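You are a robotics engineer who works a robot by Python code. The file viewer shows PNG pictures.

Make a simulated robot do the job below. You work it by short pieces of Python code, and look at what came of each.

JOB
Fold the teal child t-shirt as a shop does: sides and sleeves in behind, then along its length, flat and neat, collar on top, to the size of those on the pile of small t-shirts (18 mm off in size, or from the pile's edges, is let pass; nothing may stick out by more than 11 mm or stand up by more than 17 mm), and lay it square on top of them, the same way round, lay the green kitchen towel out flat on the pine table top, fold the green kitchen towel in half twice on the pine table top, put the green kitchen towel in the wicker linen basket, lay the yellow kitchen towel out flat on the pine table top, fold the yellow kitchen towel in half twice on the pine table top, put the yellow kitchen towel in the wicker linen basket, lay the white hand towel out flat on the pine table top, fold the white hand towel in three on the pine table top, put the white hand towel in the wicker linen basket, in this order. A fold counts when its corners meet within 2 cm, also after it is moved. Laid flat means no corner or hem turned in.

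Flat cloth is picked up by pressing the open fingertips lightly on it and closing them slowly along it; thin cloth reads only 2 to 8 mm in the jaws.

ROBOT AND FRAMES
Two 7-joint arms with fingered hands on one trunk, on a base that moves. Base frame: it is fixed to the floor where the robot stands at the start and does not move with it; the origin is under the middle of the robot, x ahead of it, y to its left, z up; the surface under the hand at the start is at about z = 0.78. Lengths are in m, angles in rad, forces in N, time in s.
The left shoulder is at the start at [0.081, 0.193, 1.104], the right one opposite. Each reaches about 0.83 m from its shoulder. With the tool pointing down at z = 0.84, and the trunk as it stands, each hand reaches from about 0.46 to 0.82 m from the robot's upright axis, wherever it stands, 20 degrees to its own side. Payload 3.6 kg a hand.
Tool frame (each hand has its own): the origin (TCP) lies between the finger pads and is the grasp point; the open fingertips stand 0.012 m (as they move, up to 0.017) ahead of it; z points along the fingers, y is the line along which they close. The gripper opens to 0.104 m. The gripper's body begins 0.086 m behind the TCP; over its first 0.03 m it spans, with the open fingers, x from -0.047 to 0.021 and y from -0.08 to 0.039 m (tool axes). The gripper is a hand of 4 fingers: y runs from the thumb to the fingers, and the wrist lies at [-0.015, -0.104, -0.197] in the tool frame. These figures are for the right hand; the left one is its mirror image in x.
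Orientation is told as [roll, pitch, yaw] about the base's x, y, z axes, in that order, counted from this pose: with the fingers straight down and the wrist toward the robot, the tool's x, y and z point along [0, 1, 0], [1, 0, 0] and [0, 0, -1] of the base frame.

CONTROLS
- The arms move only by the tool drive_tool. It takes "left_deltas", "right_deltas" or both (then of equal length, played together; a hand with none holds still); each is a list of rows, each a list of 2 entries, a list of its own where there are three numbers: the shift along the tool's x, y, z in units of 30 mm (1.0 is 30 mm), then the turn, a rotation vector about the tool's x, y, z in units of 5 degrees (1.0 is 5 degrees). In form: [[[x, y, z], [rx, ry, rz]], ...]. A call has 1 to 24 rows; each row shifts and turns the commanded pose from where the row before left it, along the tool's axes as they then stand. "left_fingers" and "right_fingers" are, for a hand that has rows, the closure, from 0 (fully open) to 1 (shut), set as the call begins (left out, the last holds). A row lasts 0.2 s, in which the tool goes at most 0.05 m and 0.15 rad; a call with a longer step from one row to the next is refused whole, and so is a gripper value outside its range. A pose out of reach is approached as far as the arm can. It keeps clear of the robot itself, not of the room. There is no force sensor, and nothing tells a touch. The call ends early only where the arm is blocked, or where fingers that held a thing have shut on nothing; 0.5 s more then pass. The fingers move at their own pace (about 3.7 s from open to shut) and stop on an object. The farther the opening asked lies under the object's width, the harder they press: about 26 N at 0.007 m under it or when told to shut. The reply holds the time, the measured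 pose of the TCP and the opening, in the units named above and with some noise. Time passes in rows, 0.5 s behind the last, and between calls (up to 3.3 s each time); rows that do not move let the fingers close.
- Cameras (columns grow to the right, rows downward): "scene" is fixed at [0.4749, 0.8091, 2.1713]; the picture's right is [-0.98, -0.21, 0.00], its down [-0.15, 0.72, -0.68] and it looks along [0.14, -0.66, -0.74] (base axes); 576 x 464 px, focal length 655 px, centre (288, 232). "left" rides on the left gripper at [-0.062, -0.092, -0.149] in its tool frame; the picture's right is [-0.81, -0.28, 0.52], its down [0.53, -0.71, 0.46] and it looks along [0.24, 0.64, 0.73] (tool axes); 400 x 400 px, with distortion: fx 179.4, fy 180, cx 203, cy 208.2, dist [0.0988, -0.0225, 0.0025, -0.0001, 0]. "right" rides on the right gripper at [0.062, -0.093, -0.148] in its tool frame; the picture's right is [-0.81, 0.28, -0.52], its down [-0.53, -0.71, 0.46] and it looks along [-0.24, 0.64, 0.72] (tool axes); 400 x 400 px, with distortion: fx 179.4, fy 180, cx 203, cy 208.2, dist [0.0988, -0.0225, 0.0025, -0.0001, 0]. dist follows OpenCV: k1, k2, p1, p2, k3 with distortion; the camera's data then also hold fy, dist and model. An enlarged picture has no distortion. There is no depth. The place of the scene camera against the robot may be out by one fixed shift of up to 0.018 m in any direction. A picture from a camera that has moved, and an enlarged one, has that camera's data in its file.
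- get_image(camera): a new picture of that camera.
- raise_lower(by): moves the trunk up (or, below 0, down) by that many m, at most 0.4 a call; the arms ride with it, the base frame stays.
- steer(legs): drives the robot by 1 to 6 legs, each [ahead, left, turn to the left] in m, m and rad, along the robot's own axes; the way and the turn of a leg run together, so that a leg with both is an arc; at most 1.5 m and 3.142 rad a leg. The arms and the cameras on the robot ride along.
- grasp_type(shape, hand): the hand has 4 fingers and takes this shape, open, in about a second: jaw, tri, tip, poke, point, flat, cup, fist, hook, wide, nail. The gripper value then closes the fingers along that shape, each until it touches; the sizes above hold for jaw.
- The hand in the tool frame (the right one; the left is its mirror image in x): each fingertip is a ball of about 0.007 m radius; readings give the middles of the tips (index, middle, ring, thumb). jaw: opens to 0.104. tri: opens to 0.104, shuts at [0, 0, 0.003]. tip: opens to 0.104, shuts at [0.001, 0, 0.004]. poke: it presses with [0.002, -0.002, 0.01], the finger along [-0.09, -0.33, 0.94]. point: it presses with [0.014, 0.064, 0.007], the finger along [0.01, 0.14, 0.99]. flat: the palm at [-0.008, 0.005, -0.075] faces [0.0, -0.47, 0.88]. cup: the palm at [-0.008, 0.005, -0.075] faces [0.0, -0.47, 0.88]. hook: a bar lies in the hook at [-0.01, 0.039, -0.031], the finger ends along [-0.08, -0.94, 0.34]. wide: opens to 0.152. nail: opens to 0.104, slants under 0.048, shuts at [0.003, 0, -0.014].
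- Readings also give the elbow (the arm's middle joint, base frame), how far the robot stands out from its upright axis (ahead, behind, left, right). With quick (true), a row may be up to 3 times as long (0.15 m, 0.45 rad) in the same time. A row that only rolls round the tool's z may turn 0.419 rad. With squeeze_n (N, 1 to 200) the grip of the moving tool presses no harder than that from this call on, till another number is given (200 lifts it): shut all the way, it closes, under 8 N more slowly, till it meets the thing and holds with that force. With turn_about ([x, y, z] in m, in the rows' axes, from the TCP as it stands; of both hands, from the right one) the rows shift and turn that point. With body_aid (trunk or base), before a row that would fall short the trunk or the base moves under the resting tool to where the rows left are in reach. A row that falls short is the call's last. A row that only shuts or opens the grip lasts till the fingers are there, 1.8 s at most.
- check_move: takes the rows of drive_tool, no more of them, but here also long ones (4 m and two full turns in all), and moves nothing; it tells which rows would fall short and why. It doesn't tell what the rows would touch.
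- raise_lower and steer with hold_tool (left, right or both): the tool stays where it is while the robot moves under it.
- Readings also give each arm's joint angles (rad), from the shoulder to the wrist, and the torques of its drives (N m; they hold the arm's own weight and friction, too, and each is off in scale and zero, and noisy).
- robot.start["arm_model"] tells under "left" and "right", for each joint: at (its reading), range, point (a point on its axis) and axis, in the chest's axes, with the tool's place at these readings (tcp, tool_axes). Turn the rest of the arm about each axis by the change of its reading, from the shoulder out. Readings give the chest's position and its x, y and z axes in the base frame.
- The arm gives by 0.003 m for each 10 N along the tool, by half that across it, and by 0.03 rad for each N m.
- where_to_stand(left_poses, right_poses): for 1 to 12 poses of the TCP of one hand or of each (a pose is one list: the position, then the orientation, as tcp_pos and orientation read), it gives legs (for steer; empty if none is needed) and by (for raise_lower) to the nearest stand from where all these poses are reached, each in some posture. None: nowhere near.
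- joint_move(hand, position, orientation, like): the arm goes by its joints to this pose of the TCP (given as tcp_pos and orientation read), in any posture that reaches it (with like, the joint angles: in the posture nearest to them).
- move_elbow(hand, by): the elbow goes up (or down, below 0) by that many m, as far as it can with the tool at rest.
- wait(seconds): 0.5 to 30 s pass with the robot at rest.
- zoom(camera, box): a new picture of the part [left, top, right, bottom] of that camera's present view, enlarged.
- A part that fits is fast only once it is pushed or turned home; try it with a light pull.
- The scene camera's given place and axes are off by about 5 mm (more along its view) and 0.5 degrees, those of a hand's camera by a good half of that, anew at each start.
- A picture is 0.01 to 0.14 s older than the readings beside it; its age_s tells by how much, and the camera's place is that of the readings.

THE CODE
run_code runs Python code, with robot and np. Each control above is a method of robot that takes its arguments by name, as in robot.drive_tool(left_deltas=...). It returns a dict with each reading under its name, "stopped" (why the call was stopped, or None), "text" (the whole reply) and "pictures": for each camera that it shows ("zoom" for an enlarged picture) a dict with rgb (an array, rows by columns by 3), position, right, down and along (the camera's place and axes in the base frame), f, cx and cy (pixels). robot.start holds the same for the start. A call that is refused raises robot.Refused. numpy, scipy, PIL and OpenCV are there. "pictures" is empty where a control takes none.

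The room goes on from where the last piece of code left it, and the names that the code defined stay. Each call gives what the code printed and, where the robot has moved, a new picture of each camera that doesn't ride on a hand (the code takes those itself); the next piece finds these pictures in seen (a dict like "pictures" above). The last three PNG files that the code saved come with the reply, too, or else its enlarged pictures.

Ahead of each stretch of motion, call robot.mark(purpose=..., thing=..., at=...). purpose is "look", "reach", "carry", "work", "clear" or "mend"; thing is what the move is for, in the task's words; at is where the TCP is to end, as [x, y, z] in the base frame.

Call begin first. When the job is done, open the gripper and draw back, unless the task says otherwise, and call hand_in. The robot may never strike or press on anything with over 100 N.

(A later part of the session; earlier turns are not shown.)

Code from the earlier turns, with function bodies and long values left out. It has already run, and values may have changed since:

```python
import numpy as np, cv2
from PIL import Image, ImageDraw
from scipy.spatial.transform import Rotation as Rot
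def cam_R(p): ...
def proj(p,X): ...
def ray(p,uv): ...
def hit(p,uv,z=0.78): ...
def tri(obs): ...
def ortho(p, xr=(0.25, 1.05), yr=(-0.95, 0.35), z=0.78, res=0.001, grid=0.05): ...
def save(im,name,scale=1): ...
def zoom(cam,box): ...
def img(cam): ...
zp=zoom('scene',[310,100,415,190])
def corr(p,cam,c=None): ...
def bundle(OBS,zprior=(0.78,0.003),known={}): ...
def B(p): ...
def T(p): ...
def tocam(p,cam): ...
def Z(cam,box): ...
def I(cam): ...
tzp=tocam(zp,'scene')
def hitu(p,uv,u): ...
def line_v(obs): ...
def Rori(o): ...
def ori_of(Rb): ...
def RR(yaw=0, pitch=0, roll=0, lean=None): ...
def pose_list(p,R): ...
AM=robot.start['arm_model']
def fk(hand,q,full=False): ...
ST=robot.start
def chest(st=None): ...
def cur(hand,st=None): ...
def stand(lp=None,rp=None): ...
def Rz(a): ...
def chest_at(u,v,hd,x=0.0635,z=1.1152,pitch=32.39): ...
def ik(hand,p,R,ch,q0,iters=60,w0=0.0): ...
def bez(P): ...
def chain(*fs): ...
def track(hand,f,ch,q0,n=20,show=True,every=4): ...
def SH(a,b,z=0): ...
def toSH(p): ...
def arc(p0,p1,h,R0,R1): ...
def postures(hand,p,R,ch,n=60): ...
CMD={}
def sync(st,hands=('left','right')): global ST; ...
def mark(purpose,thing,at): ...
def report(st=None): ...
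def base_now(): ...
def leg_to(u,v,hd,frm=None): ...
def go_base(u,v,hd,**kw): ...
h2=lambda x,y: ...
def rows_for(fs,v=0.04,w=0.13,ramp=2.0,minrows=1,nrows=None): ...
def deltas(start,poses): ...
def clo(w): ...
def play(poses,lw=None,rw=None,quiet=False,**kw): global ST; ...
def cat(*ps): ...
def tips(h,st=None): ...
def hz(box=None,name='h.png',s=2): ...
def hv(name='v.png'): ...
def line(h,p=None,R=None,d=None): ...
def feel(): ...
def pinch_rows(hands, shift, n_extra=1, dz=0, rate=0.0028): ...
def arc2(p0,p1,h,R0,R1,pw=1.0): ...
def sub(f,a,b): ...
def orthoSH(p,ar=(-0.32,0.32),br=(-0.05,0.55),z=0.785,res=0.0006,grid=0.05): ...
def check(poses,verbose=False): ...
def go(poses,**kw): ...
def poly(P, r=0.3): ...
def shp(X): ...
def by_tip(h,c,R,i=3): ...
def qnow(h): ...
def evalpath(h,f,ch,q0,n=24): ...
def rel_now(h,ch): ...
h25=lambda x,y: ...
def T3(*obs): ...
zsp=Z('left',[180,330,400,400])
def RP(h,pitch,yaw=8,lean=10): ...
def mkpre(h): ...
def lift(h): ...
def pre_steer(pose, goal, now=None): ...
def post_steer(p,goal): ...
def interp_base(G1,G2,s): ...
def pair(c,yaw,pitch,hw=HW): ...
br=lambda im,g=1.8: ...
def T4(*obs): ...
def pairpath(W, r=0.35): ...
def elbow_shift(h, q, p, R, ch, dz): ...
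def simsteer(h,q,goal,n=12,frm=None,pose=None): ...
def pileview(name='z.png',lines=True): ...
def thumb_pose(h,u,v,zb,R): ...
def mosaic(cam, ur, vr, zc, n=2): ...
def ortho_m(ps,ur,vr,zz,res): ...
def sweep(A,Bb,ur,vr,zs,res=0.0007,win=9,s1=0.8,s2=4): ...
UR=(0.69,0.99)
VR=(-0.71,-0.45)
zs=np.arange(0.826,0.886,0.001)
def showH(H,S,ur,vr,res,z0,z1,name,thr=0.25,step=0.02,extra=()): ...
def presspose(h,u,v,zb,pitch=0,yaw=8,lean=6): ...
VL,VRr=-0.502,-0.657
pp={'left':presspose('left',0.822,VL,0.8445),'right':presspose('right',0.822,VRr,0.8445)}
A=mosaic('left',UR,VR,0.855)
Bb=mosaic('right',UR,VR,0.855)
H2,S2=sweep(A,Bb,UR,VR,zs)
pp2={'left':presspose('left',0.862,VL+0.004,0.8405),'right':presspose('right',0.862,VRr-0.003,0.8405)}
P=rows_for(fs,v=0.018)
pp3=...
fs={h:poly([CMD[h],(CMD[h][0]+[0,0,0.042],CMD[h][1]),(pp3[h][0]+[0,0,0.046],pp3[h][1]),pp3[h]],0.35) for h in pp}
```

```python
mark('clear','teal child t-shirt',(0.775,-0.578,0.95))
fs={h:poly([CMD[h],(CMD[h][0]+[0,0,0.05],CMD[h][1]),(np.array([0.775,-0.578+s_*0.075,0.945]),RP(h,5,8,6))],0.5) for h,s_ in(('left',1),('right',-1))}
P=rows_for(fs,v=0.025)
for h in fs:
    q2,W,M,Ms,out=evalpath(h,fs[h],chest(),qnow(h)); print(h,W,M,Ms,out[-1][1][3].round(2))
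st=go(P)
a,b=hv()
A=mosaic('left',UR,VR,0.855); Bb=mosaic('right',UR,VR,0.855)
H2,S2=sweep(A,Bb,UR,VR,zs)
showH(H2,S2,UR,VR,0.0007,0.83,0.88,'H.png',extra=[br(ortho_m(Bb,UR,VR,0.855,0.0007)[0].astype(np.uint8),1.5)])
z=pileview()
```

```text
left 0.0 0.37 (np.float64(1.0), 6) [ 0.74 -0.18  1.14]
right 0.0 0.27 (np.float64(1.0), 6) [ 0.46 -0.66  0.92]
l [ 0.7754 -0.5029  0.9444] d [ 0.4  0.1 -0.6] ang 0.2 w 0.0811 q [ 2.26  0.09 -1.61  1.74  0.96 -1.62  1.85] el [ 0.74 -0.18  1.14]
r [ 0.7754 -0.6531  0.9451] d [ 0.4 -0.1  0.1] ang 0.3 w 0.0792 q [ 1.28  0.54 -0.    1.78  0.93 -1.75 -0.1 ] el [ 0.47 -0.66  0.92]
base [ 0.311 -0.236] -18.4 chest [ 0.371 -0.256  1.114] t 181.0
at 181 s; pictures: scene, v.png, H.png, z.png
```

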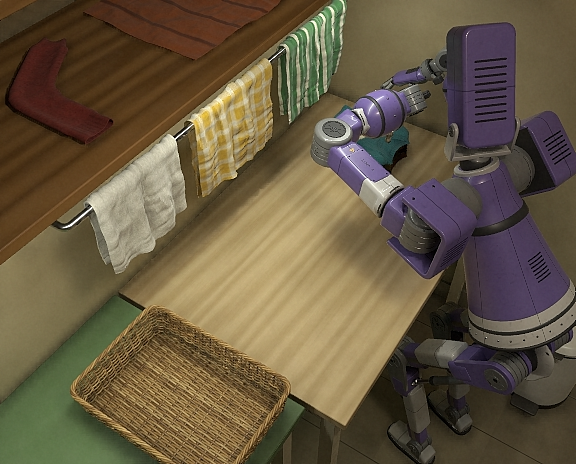

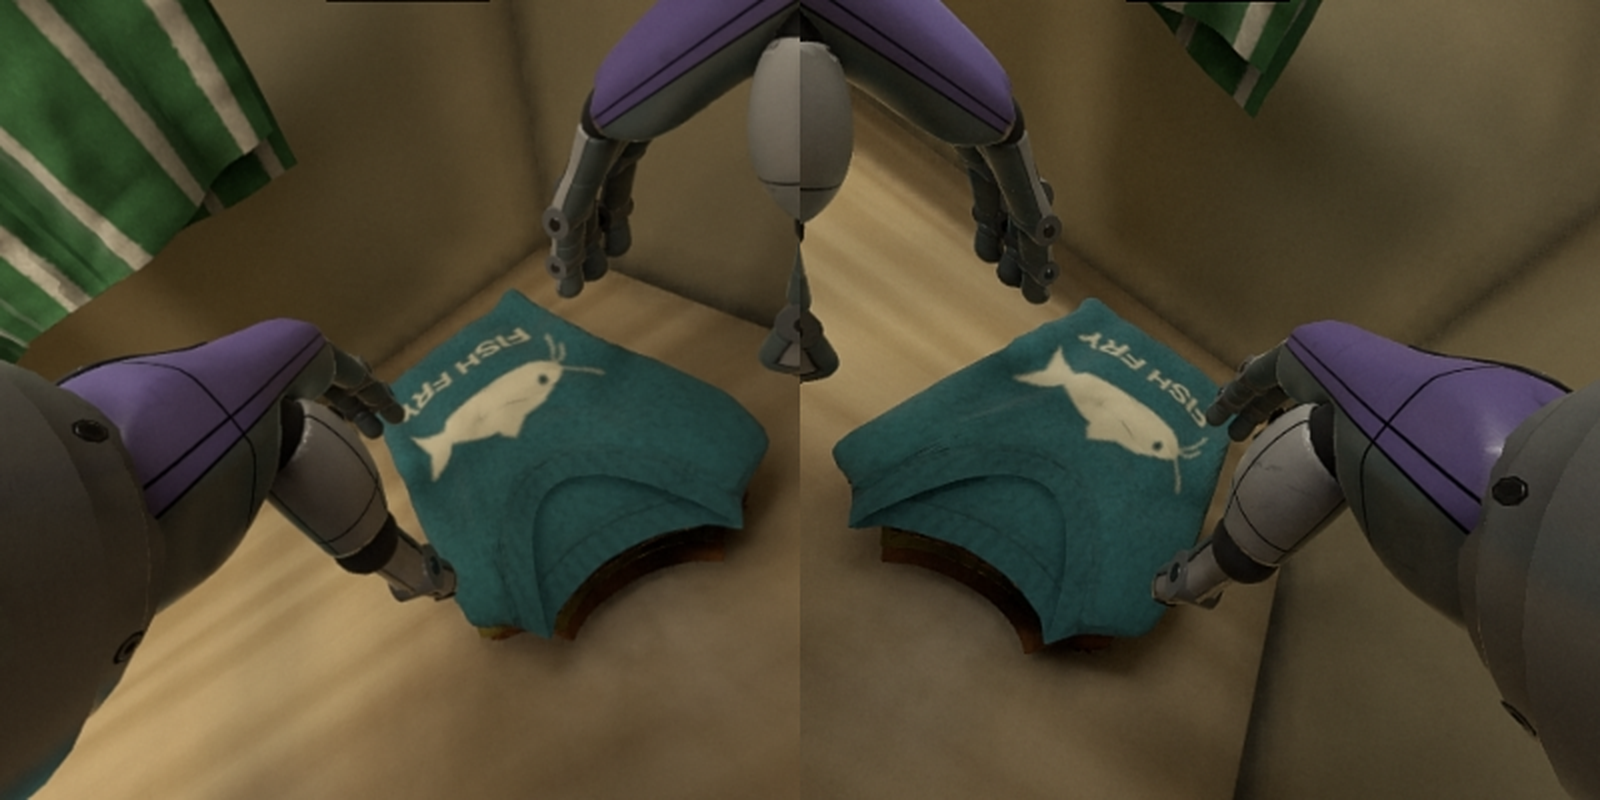

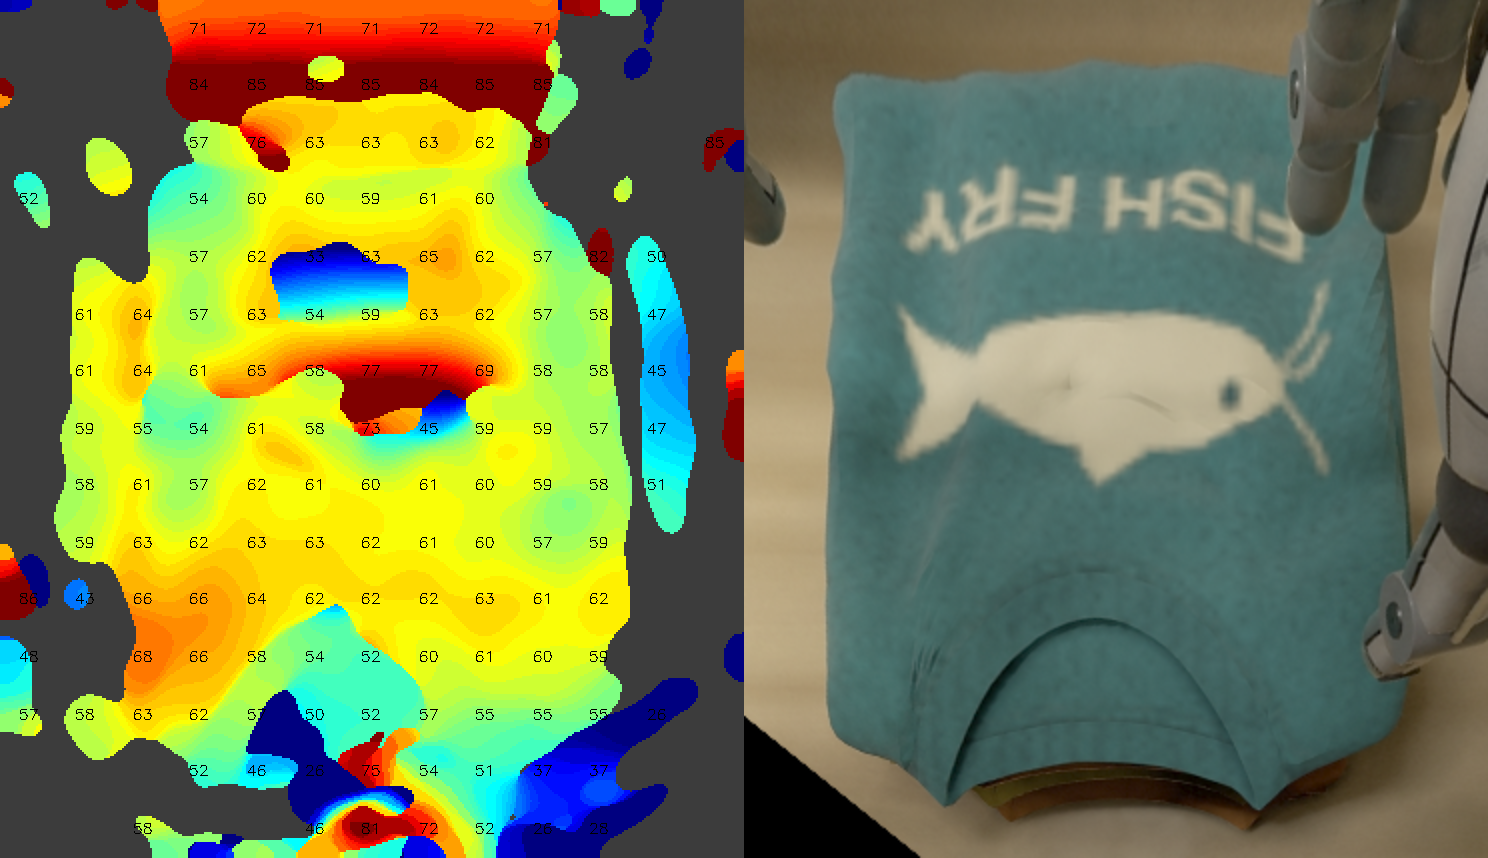

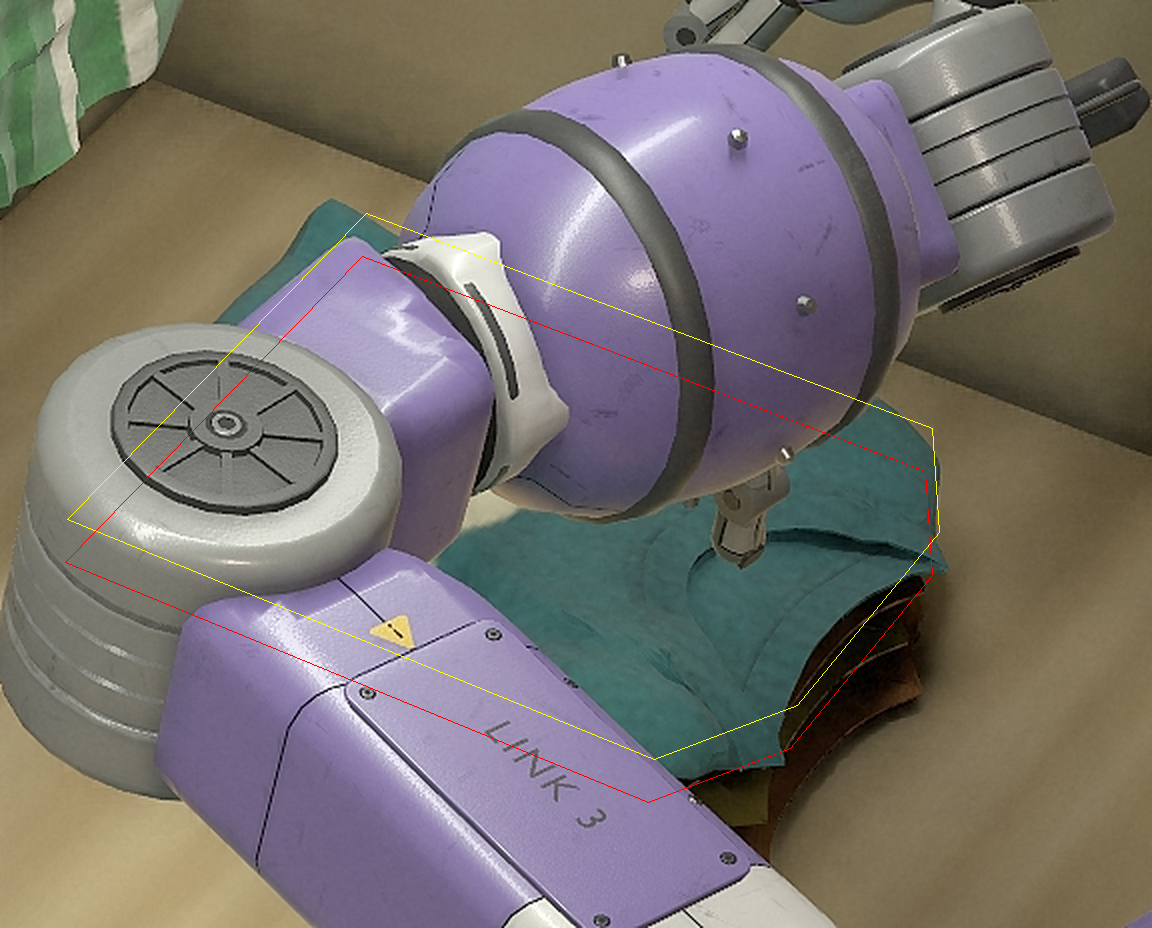

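```python
print('farR',T4((a,(256.5,145)),(z,(331/2,200/2))))
print('Ltip',T4((a,(275,319)),(b,(24.5,263.5)),(z,(784/2,766/2))))
print('Rtip',T4((a,(371,264)),(b,(122.5,322.5)),(z,(947/2,571/2))))
print('pile bottom Ltip',T4((a,(287,320)),(b,(40.5,280))))
print('pile bottom Rtip',T4((a,(361.5,280)),(b,(112.5,327)),(z,(920/2,694/2))))
za=Z('left',[230,220,400,340]); zb=Z('right',[10,220,180,340])
save(np.hstack([br(za['rgb'],1.8),br(zb['rgb'],1.8)]),'h.png',2)
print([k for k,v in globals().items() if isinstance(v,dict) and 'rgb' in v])
```

```text
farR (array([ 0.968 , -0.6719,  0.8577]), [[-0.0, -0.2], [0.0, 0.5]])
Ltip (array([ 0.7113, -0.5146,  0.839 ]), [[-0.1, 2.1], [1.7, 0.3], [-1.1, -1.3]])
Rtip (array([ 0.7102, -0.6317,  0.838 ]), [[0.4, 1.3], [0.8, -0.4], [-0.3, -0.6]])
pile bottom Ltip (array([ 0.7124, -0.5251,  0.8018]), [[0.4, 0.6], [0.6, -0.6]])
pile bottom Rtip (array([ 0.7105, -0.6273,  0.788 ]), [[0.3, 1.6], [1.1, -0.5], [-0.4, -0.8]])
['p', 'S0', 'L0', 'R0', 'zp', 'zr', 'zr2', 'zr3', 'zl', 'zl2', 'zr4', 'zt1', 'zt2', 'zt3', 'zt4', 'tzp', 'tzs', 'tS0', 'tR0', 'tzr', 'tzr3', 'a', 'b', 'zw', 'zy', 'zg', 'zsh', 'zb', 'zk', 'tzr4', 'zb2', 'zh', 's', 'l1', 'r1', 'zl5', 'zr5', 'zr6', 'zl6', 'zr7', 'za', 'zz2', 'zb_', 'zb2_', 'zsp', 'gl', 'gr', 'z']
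at 181 s; pictures: h.png
```

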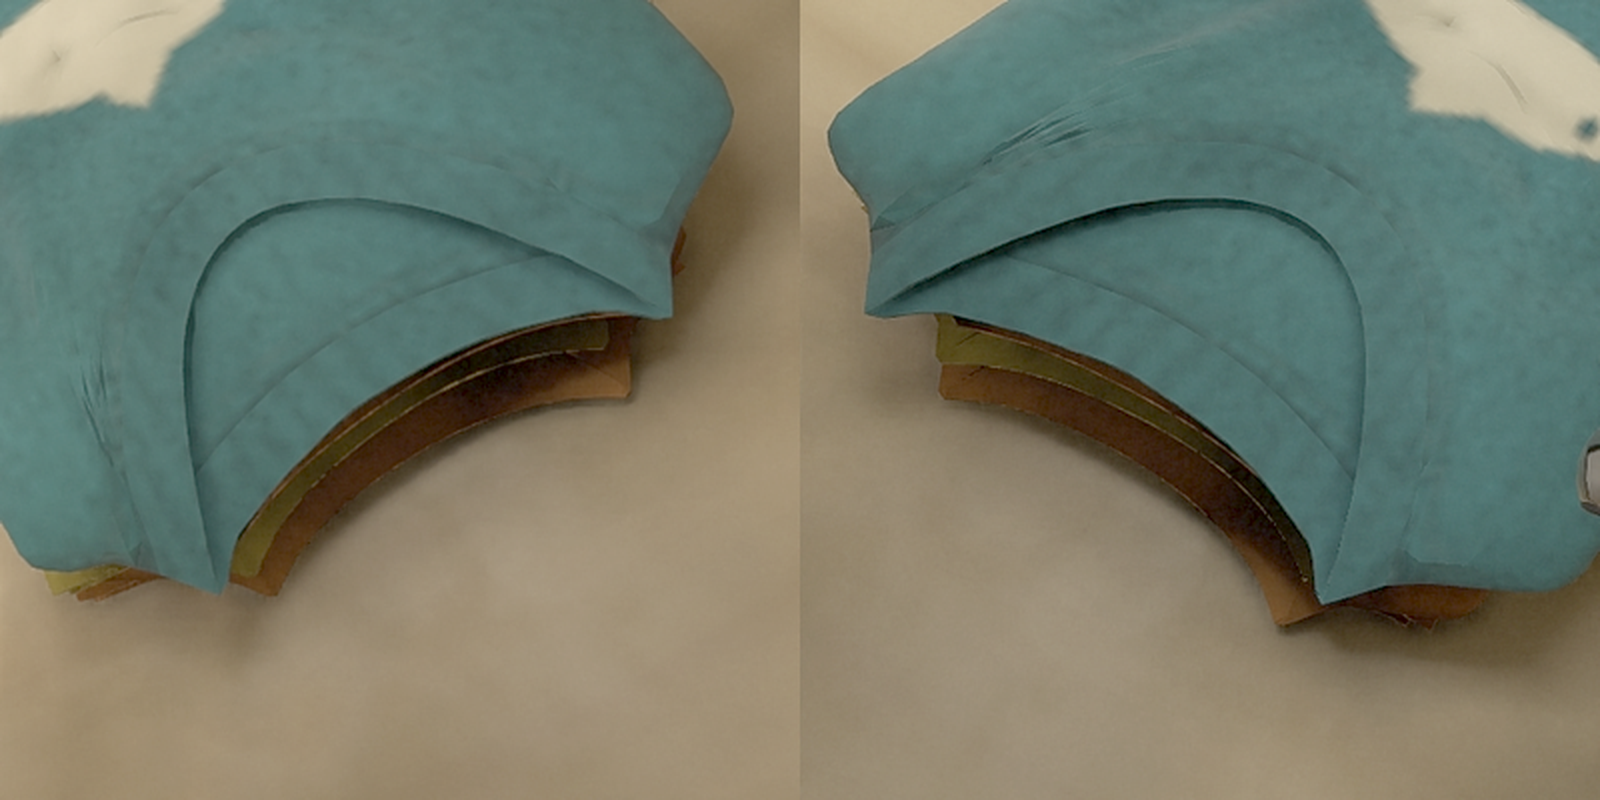

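```python
gl=Z('left',[0,0,200,200]); gr=Z('right',[130,0,290,100])
save(np.hstack([br(gl['rgb'],1.6),cv2.resize(br(gr['rgb'],1.6),(gl['rgb'].shape[1],gl['rgb'].shape[0]))]),'h.png',2); print(gl['rgb'].shape,gr['rgb'].shape)
def RG(h,e,phi):
    s=1 if h=='right' else -1; e=np.radians(e); ph=np.radians(phi)
    d=np.array([0,s*np.sin(ph),np.cos(ph)]); U=np.array([1.,0,0])
    zz=np.cos(e)*U+np.sin(e)*d; y=-np.sin(e)*U+np.cos(e)*d
    return np.stack([np.cross(y,zz),y,zz],1)
G={'left':np.array([0.937,-0.295,1.08]),'right':np.array([0.94,-0.53,1.092])}
for e,phi in [(30,60),(30,45),(40,45),(40,60),(20,45),(45,70),(30,30)]:
    for h in G:
        R=RG(h,e,phi); f=bez([CMD[h],(G[h]-R[:,2]*0.1,R)]); g=bez([(G[h]-R[:,2]*0.1,R),(G[h],R)])
        q,W,M,Ms,out=evalpath(h,chain(f,g),chest(),qnow(h),40)
        els=np.array([o[1][3] for o in out])
        print(e,phi,h,W,M,Ms,'q',q.round(2),'el',els[-1].round(2),'elminv',els[:,1].min().round(2),'elminz',els[:,2].min().round(2),'wr',out[-1][1][5].round(2))
```

```text
(400, 400, 3) (400, 400, 3)
30 60 left 0.0 0.02 (np.float64(0.48), 3) q [ 2.51  0.95 -2.41  1.94 -1.46 -1.05  1.7 ] el [0.71 0.09 1.15] elminv -0.18 elminz 1.13 wr [ 0.82 -0.12  1.  ]
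30 60 right 0.0 0.25 (np.float64(0.0), 6) q [ 1.54  0.09  0.19  0.91  1.94 -1.5  -2.61] el [ 0.58 -0.56  0.95] elminv -0.66 elminz 0.85 wr [ 0.82 -0.7   1.01]
30 45 left 0.0 0.02 (np.float64(0.3), 6) q [ 2.4   0.81 -2.43  1.86 -1.38 -1.42  1.74] el [0.73 0.05 1.14] elminv -0.18 elminz 1.12 wr [ 0.82 -0.15  0.96]
30 45 right 0.0 0.25 (np.float64(0.0), 6) q [ 1.46 -0.    0.28  0.94  2.04 -1.42 -2.59] el [ 0.57 -0.53  0.93] elminv -0.66 elminz 0.83 wr [ 0.82 -0.67  0.97]
40 45 left 0.0 0.02 (np.float64(0.3), 6) q [ 2.35  0.79 -2.43  1.7  -1.57 -1.48  1.89] el [0.73 0.05 1.13] elminv -0.18 elminz 1.11 wr [ 0.85 -0.14  0.94]
40 45 right 0.0 0.08 (np.float64(1.0), 4) q [ 1.71  0.06  0.3   0.38  2.08 -1.73 -2.85] el [ 0.6  -0.56  1.  ] elminv -0.66 elminz 0.83 wr [ 0.86 -0.69  0.96]
40 60 left 0.0 0.02 (np.float64(0.5), 3) q [ 2.47  0.93 -2.41  1.78 -1.72 -1.13  1.93] el [0.71 0.09 1.15] elminv -0.18 elminz 1.13 wr [ 0.85 -0.11  0.99]
40 60 right 0.001 -0.11 (np.float64(1.0), 4) q [ 1.87  0.14  0.18  0.19  1.94 -1.8  -2.96] el [ 0.6  -0.59  1.05] elminv -0.66 elminz 0.85 wr [ 0.86 -0.72  1.  ]
20 45 left 0.0 0.02 (np.float64(0.32), 6) q [ 2.46  0.79 -2.45  2.   -1.14 -1.43  1.6 ] el [0.73 0.05 1.16] elminv -0.18 elminz 1.14 wr [ 0.79 -0.17  0.97]
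20 45 right 0.0 0.25 (np.float64(0.0), 6) q [ 1.33 -0.    0.2   1.23  1.96 -1.17 -2.42] el [ 0.55 -0.52  0.9 ] elminv -0.66 elminz 0.83 wr [ 0.79 -0.66  0.99]
45 70 left 0.0 0.02 (np.float64(0.45), 3) q [ 2.54  0.97 -2.4   1.74 -1.96 -0.97  2.13] el [0.7  0.1  1.16] elminv -0.18 elminz 1.13 wr [ 0.87 -0.09  1.02]
45 70 right 0.027 -0.11 (np.float64(0.7), 4) q [ 1.85  0.11  0.41  0.38  1.61 -1.92 -2.84] el [ 0.6  -0.6   1.08] elminv -0.66 elminz 0.87 wr [ 0.85 -0.73  1.03]
30 30 left 0.028 0.02 (np.float64(0.22), 6) q [ 2.31  0.65 -2.45  1.77 -1.27 -1.75  1.81] el [0.75 0.01 1.13] elminv -0.22 elminz 1.08 wr [ 0.82 -0.19  0.92]
30 30 right 0.0 0.25 (np.float64(0.0), 6) q [ 1.39 -0.11  0.35  0.98  2.15 -1.33 -2.57] el [ 0.57 -0.5   0.91] elminv -0.66 elminz 0.81 wr [ 0.82 -0.64  0.94]
at 181 s; pictures: h.png
```

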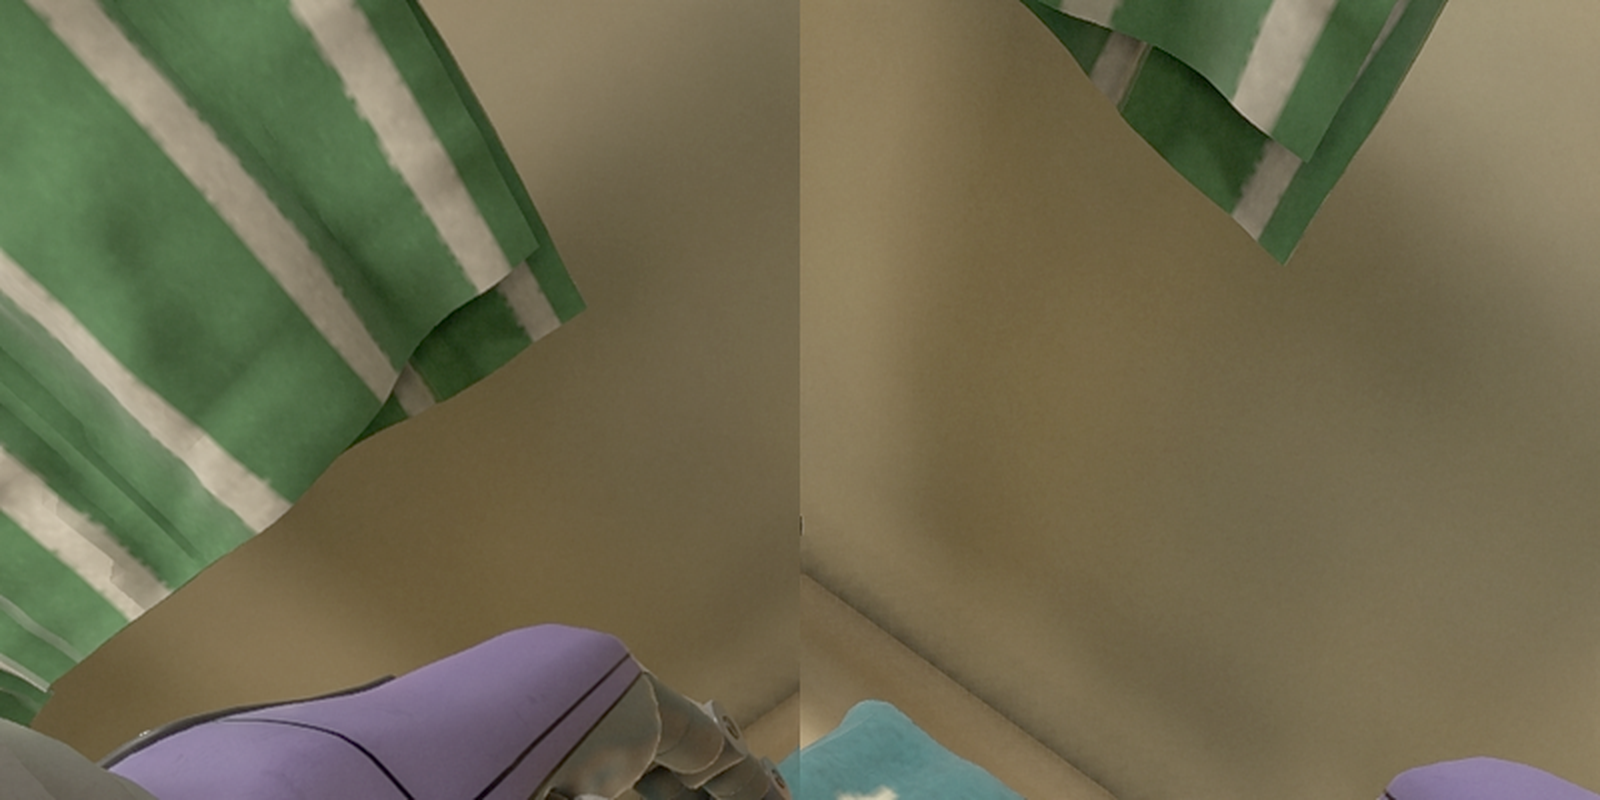

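```python
WR=lambda h: np.array([-0.015 if h=='right' else 0.015,-0.104,-0.197])
def handsph(h,p,R,w=0.03):
    s=1 if h=='right' else -1; t=w/2+0.007
    L=[(0.006,t,0.004,0.007),(-0.011,t,0.004,0.007),(-0.028,t,0,0.007),(0,-t,0.003,0.007),
       (0.004,t*0.7+0.018,-0.035,0.012),(-0.026,t*0.7+0.018,-0.035,0.012),(0.004,0.028,-0.085,0.018),(-0.028,0.028,-0.085,0.018),
       (0,-t*0.7-0.018,-0.035,0.012),(0,-0.045,-0.075,0.02),(-0.012,-0.02,-0.115,0.035),(-0.013,-0.06,-0.15,0.035),(0.062,-0.093,-0.148,0.028),(-0.015,-0.104,-0.197,0.05)]
    L=np.array(L); L[:,0]*=s; return np.c_[p+L[:,:3]@R.T,L[:,3]]
def armsph(pts):
    sh,el,wr=pts[1],pts[3],pts[5]
    return np.array([[*(wr+(el-wr)*k),r] for k,r in((0.35,0.058),(0.7,0.055),(1,0.07))]+[[*(el+(sh-el)*k),0.06] for k in(0.35,0.7)])
BOX={'table':([0.418,-0.8,0.74],[1.113,0.281,0.781]),'pile':([0.71,-0.685,0.78],[0.97,-0.478,0.868]),'wallR':([-1,-2,0],[2,-0.805,3]),'wallB':([1.113,-2,0],[2,2,3]),
 'shelf':([0.735,-0.8,1.53],[1.2,0.9,1.57]),'rail':([0.935,-0.65,1.28],[0.955,0.5,1.30]),
 'green':([0.918,-0.556,1.05],[0.97,-0.262,1.3]),'yellow':([0.918,-0.192,1.055],[0.97,0.10,1.3]),'white':([0.918,0.155,1.08],[0.97,0.40,1.3]),
 'bskR':([0.55,0.30,0.78],[0.95,0.32,0.885]),'bskL':([0.55,0.585,0.78],[0.95,0.605,0.885]),'bskN':([0.545,0.30,0.78],[0.565,0.605,0.885]),'bskF':([0.935,0.30,0.78],[0.955,0.605,0.885])}
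def boxd(S,b):
    lo,hi=np.array(b[0]),np.array(b[1]); d=np.maximum(np.maximum(lo-S[:,:3],S[:,:3]-hi),0); return np.linalg.norm(d,axis=1)-S[:,3]
def clear(fs,ch=None,q0=None,n=40,w=0.03,thr=0.035,skip=(),chf=None):
    res={}; SP={}
    for h,f in fs.items():
        if chf is None: q,W,M,Ms,out=evalpath(h,f,ch or chest(),qnow(h) if q0 is None else q0[h],n)
        else:
            q=qnow(h) if q0 is None else q0[h]; out=[];W=0;M=9;Ms=None; rg=np.array(AM[h]['range'])
            for s_ in np.linspace(0,1,n+1):
                p,R=f(s_); q,e,pts=ik(h,p,R,chf(s_),q); W=max(W,round(e,3)); m=np.minimum(q-rg[:,0],rg[:,1]-q); m[3]=min(rg[3,1]-q[3],q[3]-0.3)
                if m.min()<M: M=round(m.min(),2); Ms=(round(s_,2),int(m.argmin())+1)
                out.append((q.copy(),pts,p,R))
        SP[h]=[np.vstack([handsph(h,o[2],o[3],w),armsph(o[1])]) for o in out]; res[h]=q
        msg=[]
        for k,bx in BOX.items():
            if k in skip: continue
            D=np.array([boxd(S,bx) for S in SP[h]]); i,j=np.unravel_index(D.argmin(),D.shape)
            if D.min()<thr: msg.append('%s %.3f@%.2f#%d'%(k,D.min(),i/n,j))
        print(h,'err',W,'margin',M,(float(Ms[0]),Ms[1]),'q',q.round(2),'el',out[-1][1][3].round(2),'|',', '.join(msg))
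    if len(SP)==2:
        D=np.array([np.linalg.norm(a[:,None,:3]-b[None,:,:3],axis=2)-a[:,None,3]-b[None,:,3] for a,b in zip(SP['left'],SP['right'])])
        i,j,k=np.unravel_index(D.argmin(),D.shape); print('  arms apart %.3f@%.2f #%d #%d'%(D.min(),i/n,j,k))
    return res
def wpath(h,P,mk=None):
    # path with the wrist, not the TCP, interpolated
    g=(mk or bez)([(p+R@WR(h),R) for p,R in P])
    def f(s):
        w,R=g(s); return w-R@WR(h),R
    return f
Rg={h:RG(h,30,55) for h in G}
PRE={'left':(np.array([0.885,-0.255,1.02]),Rg['left']),'right':(np.array([0.885,-0.555,1.035]),Rg['right'])}
fs={h:wpath(h,[CMD[h],PRE[h]]) for h in G}
q1=clear(fs)
for h in fs: print(np.array([fs[h](s)[0] for s in np.linspace(0,1,7)]).round(3))
clear({h:bez([PRE[h],(G[h],Rg[h])]) for h in G},q0=q1)
```

```text
left err 0.0 margin 0.02 (0.8, 3) q [ 2.38  1.   -2.54  2.03 -1.58 -1.32  1.62] el [0.7  0.11 1.12] | green -0.007@0.72#2
right err 0.0 margin 0.25 (0.0, 6) q [ 1.31  0.1   0.28  1.09  2.03 -1.56 -2.58] el [ 0.53 -0.55  0.89] | table 0.031@0.68#16, pile -0.000@1.00#12, green 0.001@0.82#0
  arms apart 0.028@0.00 #12 #12
[[ 0.775 -0.503  0.945]
 [ 0.839 -0.446  0.95 ]
 [ 0.887 -0.399  0.967]
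 [ 0.916 -0.359  0.99 ]
 [ 0.924 -0.323  1.01 ]
 [ 0.913 -0.29   1.022]
 [ 0.885 -0.255  1.02 ]]
[[ 0.775 -0.653  0.945]
 [ 0.839 -0.652  0.953]
 [ 0.887 -0.642  0.972]
 [ 0.916 -0.624  0.997]
 [ 0.924 -0.602  1.02 ]
 [ 0.913 -0.578  1.035]
 [ 0.885 -0.555  1.035]]
left err 0.0 margin 0.02 (0.0, 3) q [ 2.48  0.9  -2.44  1.92 -1.42 -1.19  1.72] el [0.71 0.08 1.15] | green -0.007@0.68#3, yellow 0.030@1.00#9
right err 0.0 margin 0.4 (1.0, 7) q [ 1.51  0.06  0.22  0.92  1.97 -1.47 -2.6 ] el [ 0.57 -0.55  0.94] | pile -0.000@0.00#12, green -0.007@0.55#3
  arms apart 0.180@1.00 #0 #0
at 181 s; pictures: none, as the robot has not moved
```

```python
def TP(c,R,w): return (np.array(c)+R@np.array([0,w/2+0.008,-0.003]),R)
W0=0.055
Rg={'left':RG('left',38,55),'right':RG('right',33,66)}
PRE={'left':TP((0.885,-0.27,1.005),Rg['left'],W0),'right':TP((0.885,-0.548,1.04),Rg['right'],W0)}
GG={'left':TP((0.942,-0.295,1.08),Rg['left'],W0),'right':TP((0.947,-0.53,1.09),Rg['right'],W0)}
def midp(h,p,s=0.5):
    R=bez([CMD[h],PRE[h]])(s)[1]; return (np.array(p),R)
for dzr,dzl in((0,0),(0.04,-0.08),(0.07,-0.14)):
    q0={}
    for h,dz in(('left',dzl),('right',dzr)):
        q0[h]=qnow(h)
        if dz: q0[h],pts=elbow_shift(h,qnow(h),*CMD[h],chest(),dz); print(h,'start el',pts[3].round(2),q0[h].round(2))
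    fs={'left':bez([CMD['left'],midp('left',(0.90,-0.36,0.95)),PRE['left']]),'right':bez([CMD['right'],midp('right',(0.915,-0.62,1.02)),PRE['right']])}
    q1=clear(fs,q0=q0,w=W0)
    q2=clear({h:bez([PRE[h],GG[h]]) for h in G},q0=q1,w=W0,skip=('green',))
```

```text
left err 0.0 margin 0.02 (0.62, 3) q [ 2.35  0.89 -2.54  2.   -1.65 -1.38  1.61] el [0.72 0.08 1.12] | 
right err 0.0 margin 0.25 (0.0, 6) q [ 1.28  0.14  0.2   1.29  1.98 -1.56 -2.51] el [ 0.52 -0.56  0.89] | table 0.017@0.68#16, pile 0.033@1.00#14, green 0.026@0.65#1
  arms apart 0.028@0.00 #12 #12
left err 0.0 margin 0.02 (0.0, 3) q [ 2.51  0.84 -2.47  1.88 -1.53 -1.24  1.78] el [0.72 0.07 1.16] | 
right err 0.0 margin 0.43 (1.0, 7) q [ 1.52  0.1   0.13  1.03  1.92 -1.51 -2.57] el [ 0.57 -0.56  0.95] | pile 0.033@0.00#14
  arms apart 0.116@1.00 #0 #0
left start el [ 0.74 -0.18  1.06] [ 1.98  0.06 -1.33  1.74  0.68 -1.85  1.63]
right start el [ 0.42 -0.71  0.96] [ 1.33  0.8  -0.27  1.78  1.15 -1.51  0.04]
left err 0.0 margin 0.03 (1.0, 3) q [ 2.35  0.9  -2.54  2.   -1.65 -1.38  1.61] el [0.72 0.08 1.12] | 
right err 0.0 margin 0.44 (1.0, 7) q [ 1.27  0.25  0.05  1.29  2.12 -1.46 -2.57] el [ 0.51 -0.59  0.89] | table 0.027@0.78#16, pile 0.034@1.00#12, wallR 0.029@0.00#16, green 0.026@0.65#1
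  arms apart 0.028@0.00 #12 #12
left err 0.0 margin 0.03 (0.0, 3) q [ 2.51  0.85 -2.46  1.88 -1.53 -1.23  1.78] el [0.72 0.07 1.16] | 
right err 0.0 margin 0.4 (1.0, 7) q [ 1.52  0.18 -0.02  1.03  2.07 -1.43 -2.6 ] el [ 0.56 -0.58  0.95] | pile 0.034@0.00#12
  arms apart 0.116@1.00 #0 #0
left start el [ 0.72 -0.2   1.  ] [ 1.76 -0.02 -1.1   1.74  0.41 -1.98  1.41]
right start el [ 0.41 -0.73  0.99] [ 1.41  0.93 -0.45  1.78  1.26 -1.37  0.09]
left err 0.0 margin 0.02 (0.0, 6) q [ 1.99  1.08 -2.04  2.   -1.83 -1.1   1.66] el [0.69 0.12 1.06] | 
right err 0.0 margin 0.4 (1.0, 7) q [ 1.27  0.3  -0.03  1.29  2.2  -1.41 -2.6 ] el [ 0.5  -0.6   0.89] | table 0.033@0.82#16, pile 0.034@1.00#12, wallR 0.009@0.00#16, green 0.026@0.65#1
  arms apart 0.028@0.00 #12 #12
left err 0.0 margin 0.52 (0.0, 4) q [ 2.15  1.01 -1.95  1.88 -1.73 -0.94  1.8 ] el [0.7  0.1  1.09] | 
right err 0.0 margin 0.37 (1.0, 7) q [ 1.52  0.22 -0.1   1.03  2.15 -1.39 -2.63] el [ 0.56 -0.59  0.95] | pile 0.034@0.00#12
  arms apart 0.116@1.00 #0 #0
at 181 s; pictures: none, as the robot has not moved
```

```python
def minclear(h,f,q0,ch,w,n=14,skip=(),lo=0.1):
    q,W,M,Ms,out=evalpath(h,f,ch,q0,n)
    D=min(boxd(np.vstack([handsph(h,o[2],o[3],w),armsph(o[1])]),bx).min() for o in out[int(lo*n):-1] for k,bx in BOX.items() if k not in skip)
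    return D-5*W-0.1*max(0,0.15-M),q
Rg['right']=RG('right',33,70); PRE['right']=TP((0.885,-0.552,1.048),Rg['right'],W0)
Rm=bez([CMD['right'],PRE['right']])(0.5)[1]
def mkf(x): return bez([CMD['right'],(x[:3],Rot.from_rotvec(x[3:]).as_matrix()@Rm),PRE['right']])
x=np.array([0.915,-0.62,1.02,0,0,0]); best=minclear('right',mkf(x),qnow('right'),chest(),W0)[0]; print(best)
rng=np.random.default_rng(1)
for it in range(150):
    y=x+rng.normal(size=6)*[0.015,0.015,0.015,0.1,0.1,0.1]
    c=minclear('right',mkf(y),qnow('right'),chest(),W0)[0]-0.003*np.linalg.norm(y[3:])
    if c>best: best=c;x=y
print(best,x.round(3))
fs={'left':bez([CMD['left'],midp('left',(0.90,-0.36,0.95)),PRE['left']]),'right':mkf(x)}
q1=clear(fs,w=W0,thr=0.05)
```

```text
0.02471831470492264
0.03745516941202582 [ 0.798 -0.559  0.972 -0.392  1.069  0.473]
left err 0.0 margin 0.02 (0.62, 3) q [ 2.35  0.89 -2.54  2.   -1.65 -1.38  1.61] el [0.72 0.08 1.12] | green 0.041@0.68#2
right err 0.0 margin 0.19 (0.25, 6) q [ 1.33  0.11  0.26  1.29  1.87 -1.64 -2.48] el [ 0.54 -0.56  0.9 ] | table 0.041@0.93#16, pile 0.047@1.00#14, wallR 0.041@0.95#13, green 0.027@1.00#3
  arms apart 0.028@0.00 #12 #12
at 181 s; pictures: none, as the robot has not moved
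```

```python
mark('reach','green kitchen towel',(0.89,-0.41,1.05))
P=rows_for(fs,v=0.035,w=0.135); print(len(P['left']))
st=go(P,lw=W0,rw=W0); feel()
a,b=hv(); z=pileview()
```

```text
22
l [ 0.8612 -0.2912  1.0197] d [ 0.4  0.2 -0.3] ang 0.2 w 0.0546 q [ 2.07  1.04 -2.17  1.98 -1.8  -1.17  1.64] el [0.7  0.11 1.08]
r [ 0.8637 -0.5252  1.0576] d [ 0.6  0.3 -0. ] ang 0.2 w 0.055 q [ 1.3   0.2   0.13  1.28  1.99 -1.55 -2.52] el [ 0.52 -0.58  0.9 ]
base [ 0.311 -0.236] -18.4 chest [ 0.37  -0.256  1.117] t 185.9
l tips [[-5.8, 35.5, 3.9], [11.7, 34.2, 4.7], [27.1, 34.8, 0.9], [-0.5, -35.2, 3.2]] tq [11.63, 0.15, 5.63, 1.78, 0.31, -0.86, 0.07] tipz [1.0254 1.0394 1.0509 0.9975]
r tips [[6.7, 35.4, 3.5], [-10.5, 34.6, 4.7], [-27.8, 35.3, 0.0], [-0.6, -35.8, 2.9]] tq [13.07, 1.94, 1.18, 6.3, 0.9, 0.39, 0.08] tipz [1.0552 1.0713 1.0869 1.0414]
at 186 s; pictures: scene, v.png, z.png
```

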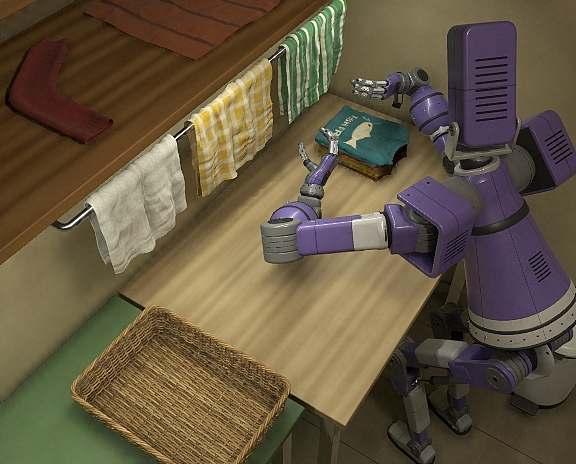

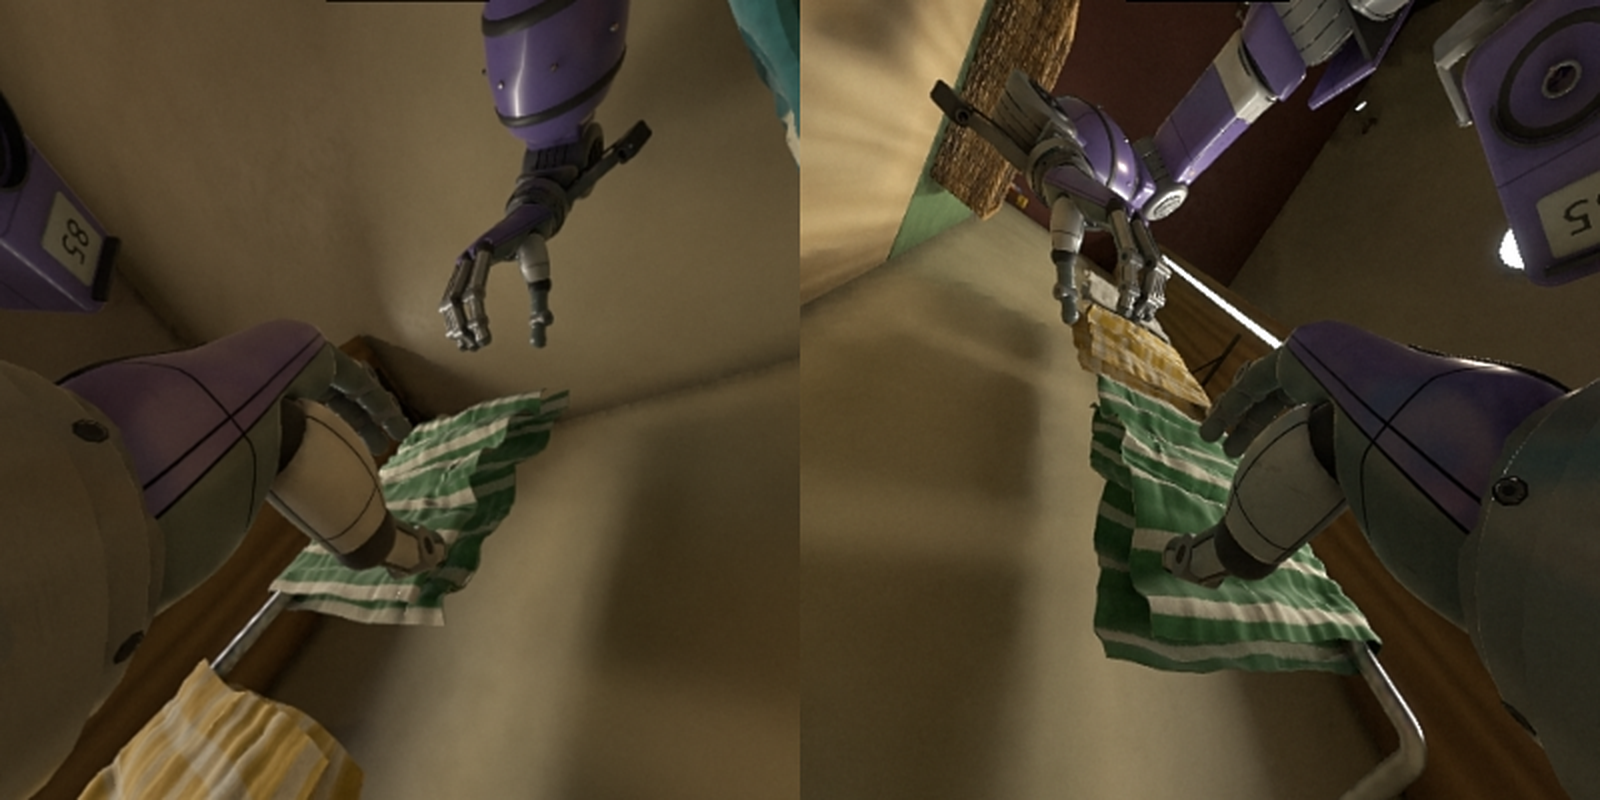

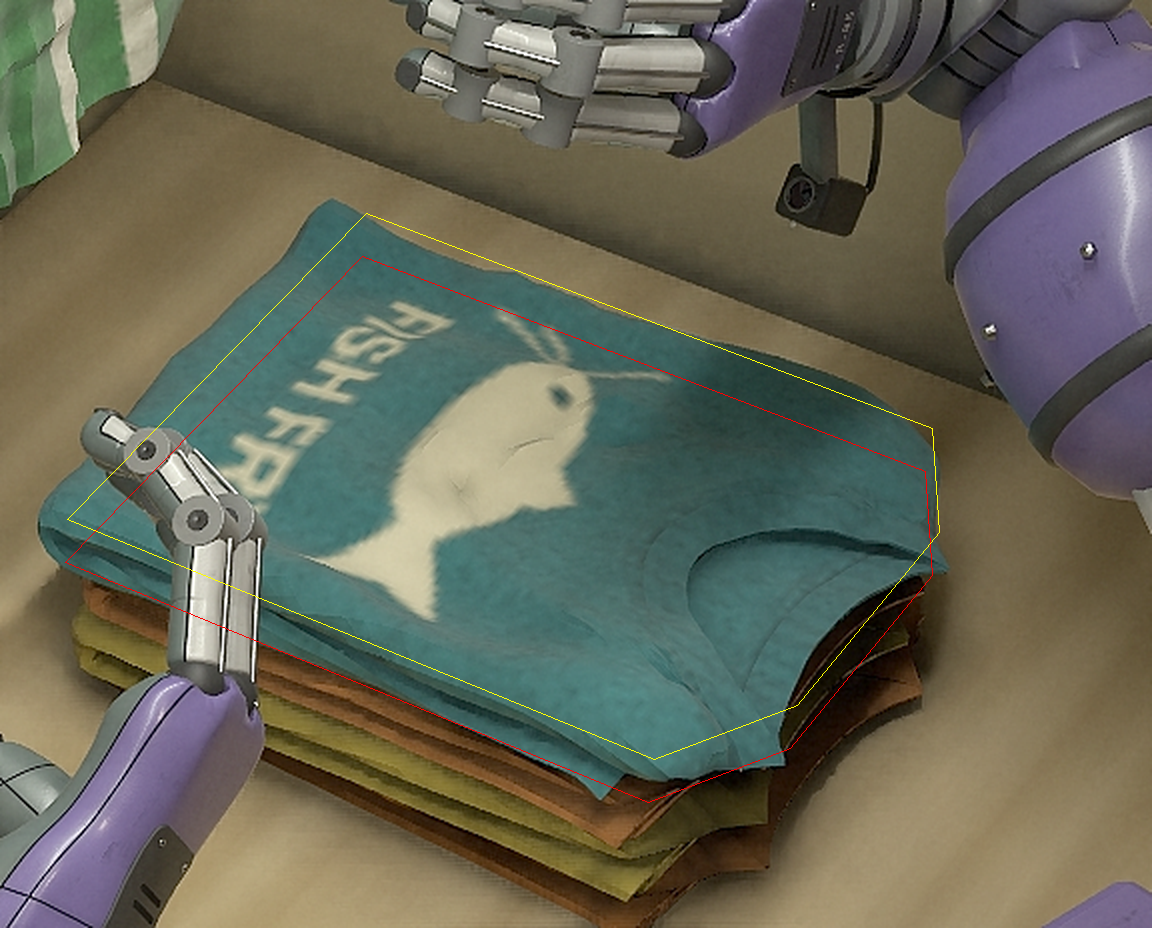

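```python
c=proj(I('scene'),np.array([[0.94,-0.48,0.83]]))[0]
z1=Z('scene',[int(c[0]-20),int(c[1]-18),int(c[0]+24),int(c[1]+17)]); save(br(z1['rgb'],1.4),'z1.png',2)
print(zp['rgb'].shape, tzp['rgb'].shape, zsp['rgb'].shape)
im=np.array(Image.fromarray(br(tzp['rgb'],1.4)).resize((1152,928),Image.LANCZOS))
for zz,col in ((0.832,(255,0,0)),):
    P=np.array([[0.957,-0.479,zz],[0.74,-0.479,zz],[0.714,-0.527,zz],[0.714,-0.63,zz],[0.74,-0.678,zz],[0.957,-0.678,zz]])
    cv2.polylines(im,[(proj(tzp,P)*2).astype(np.int32)],True,col,1)
save(im,'z2.png')
```

```text
(464, 576, 3) (464, 576, 3) (400, 400, 3)
at 186 s; pictures: z1.png, z2.png
```

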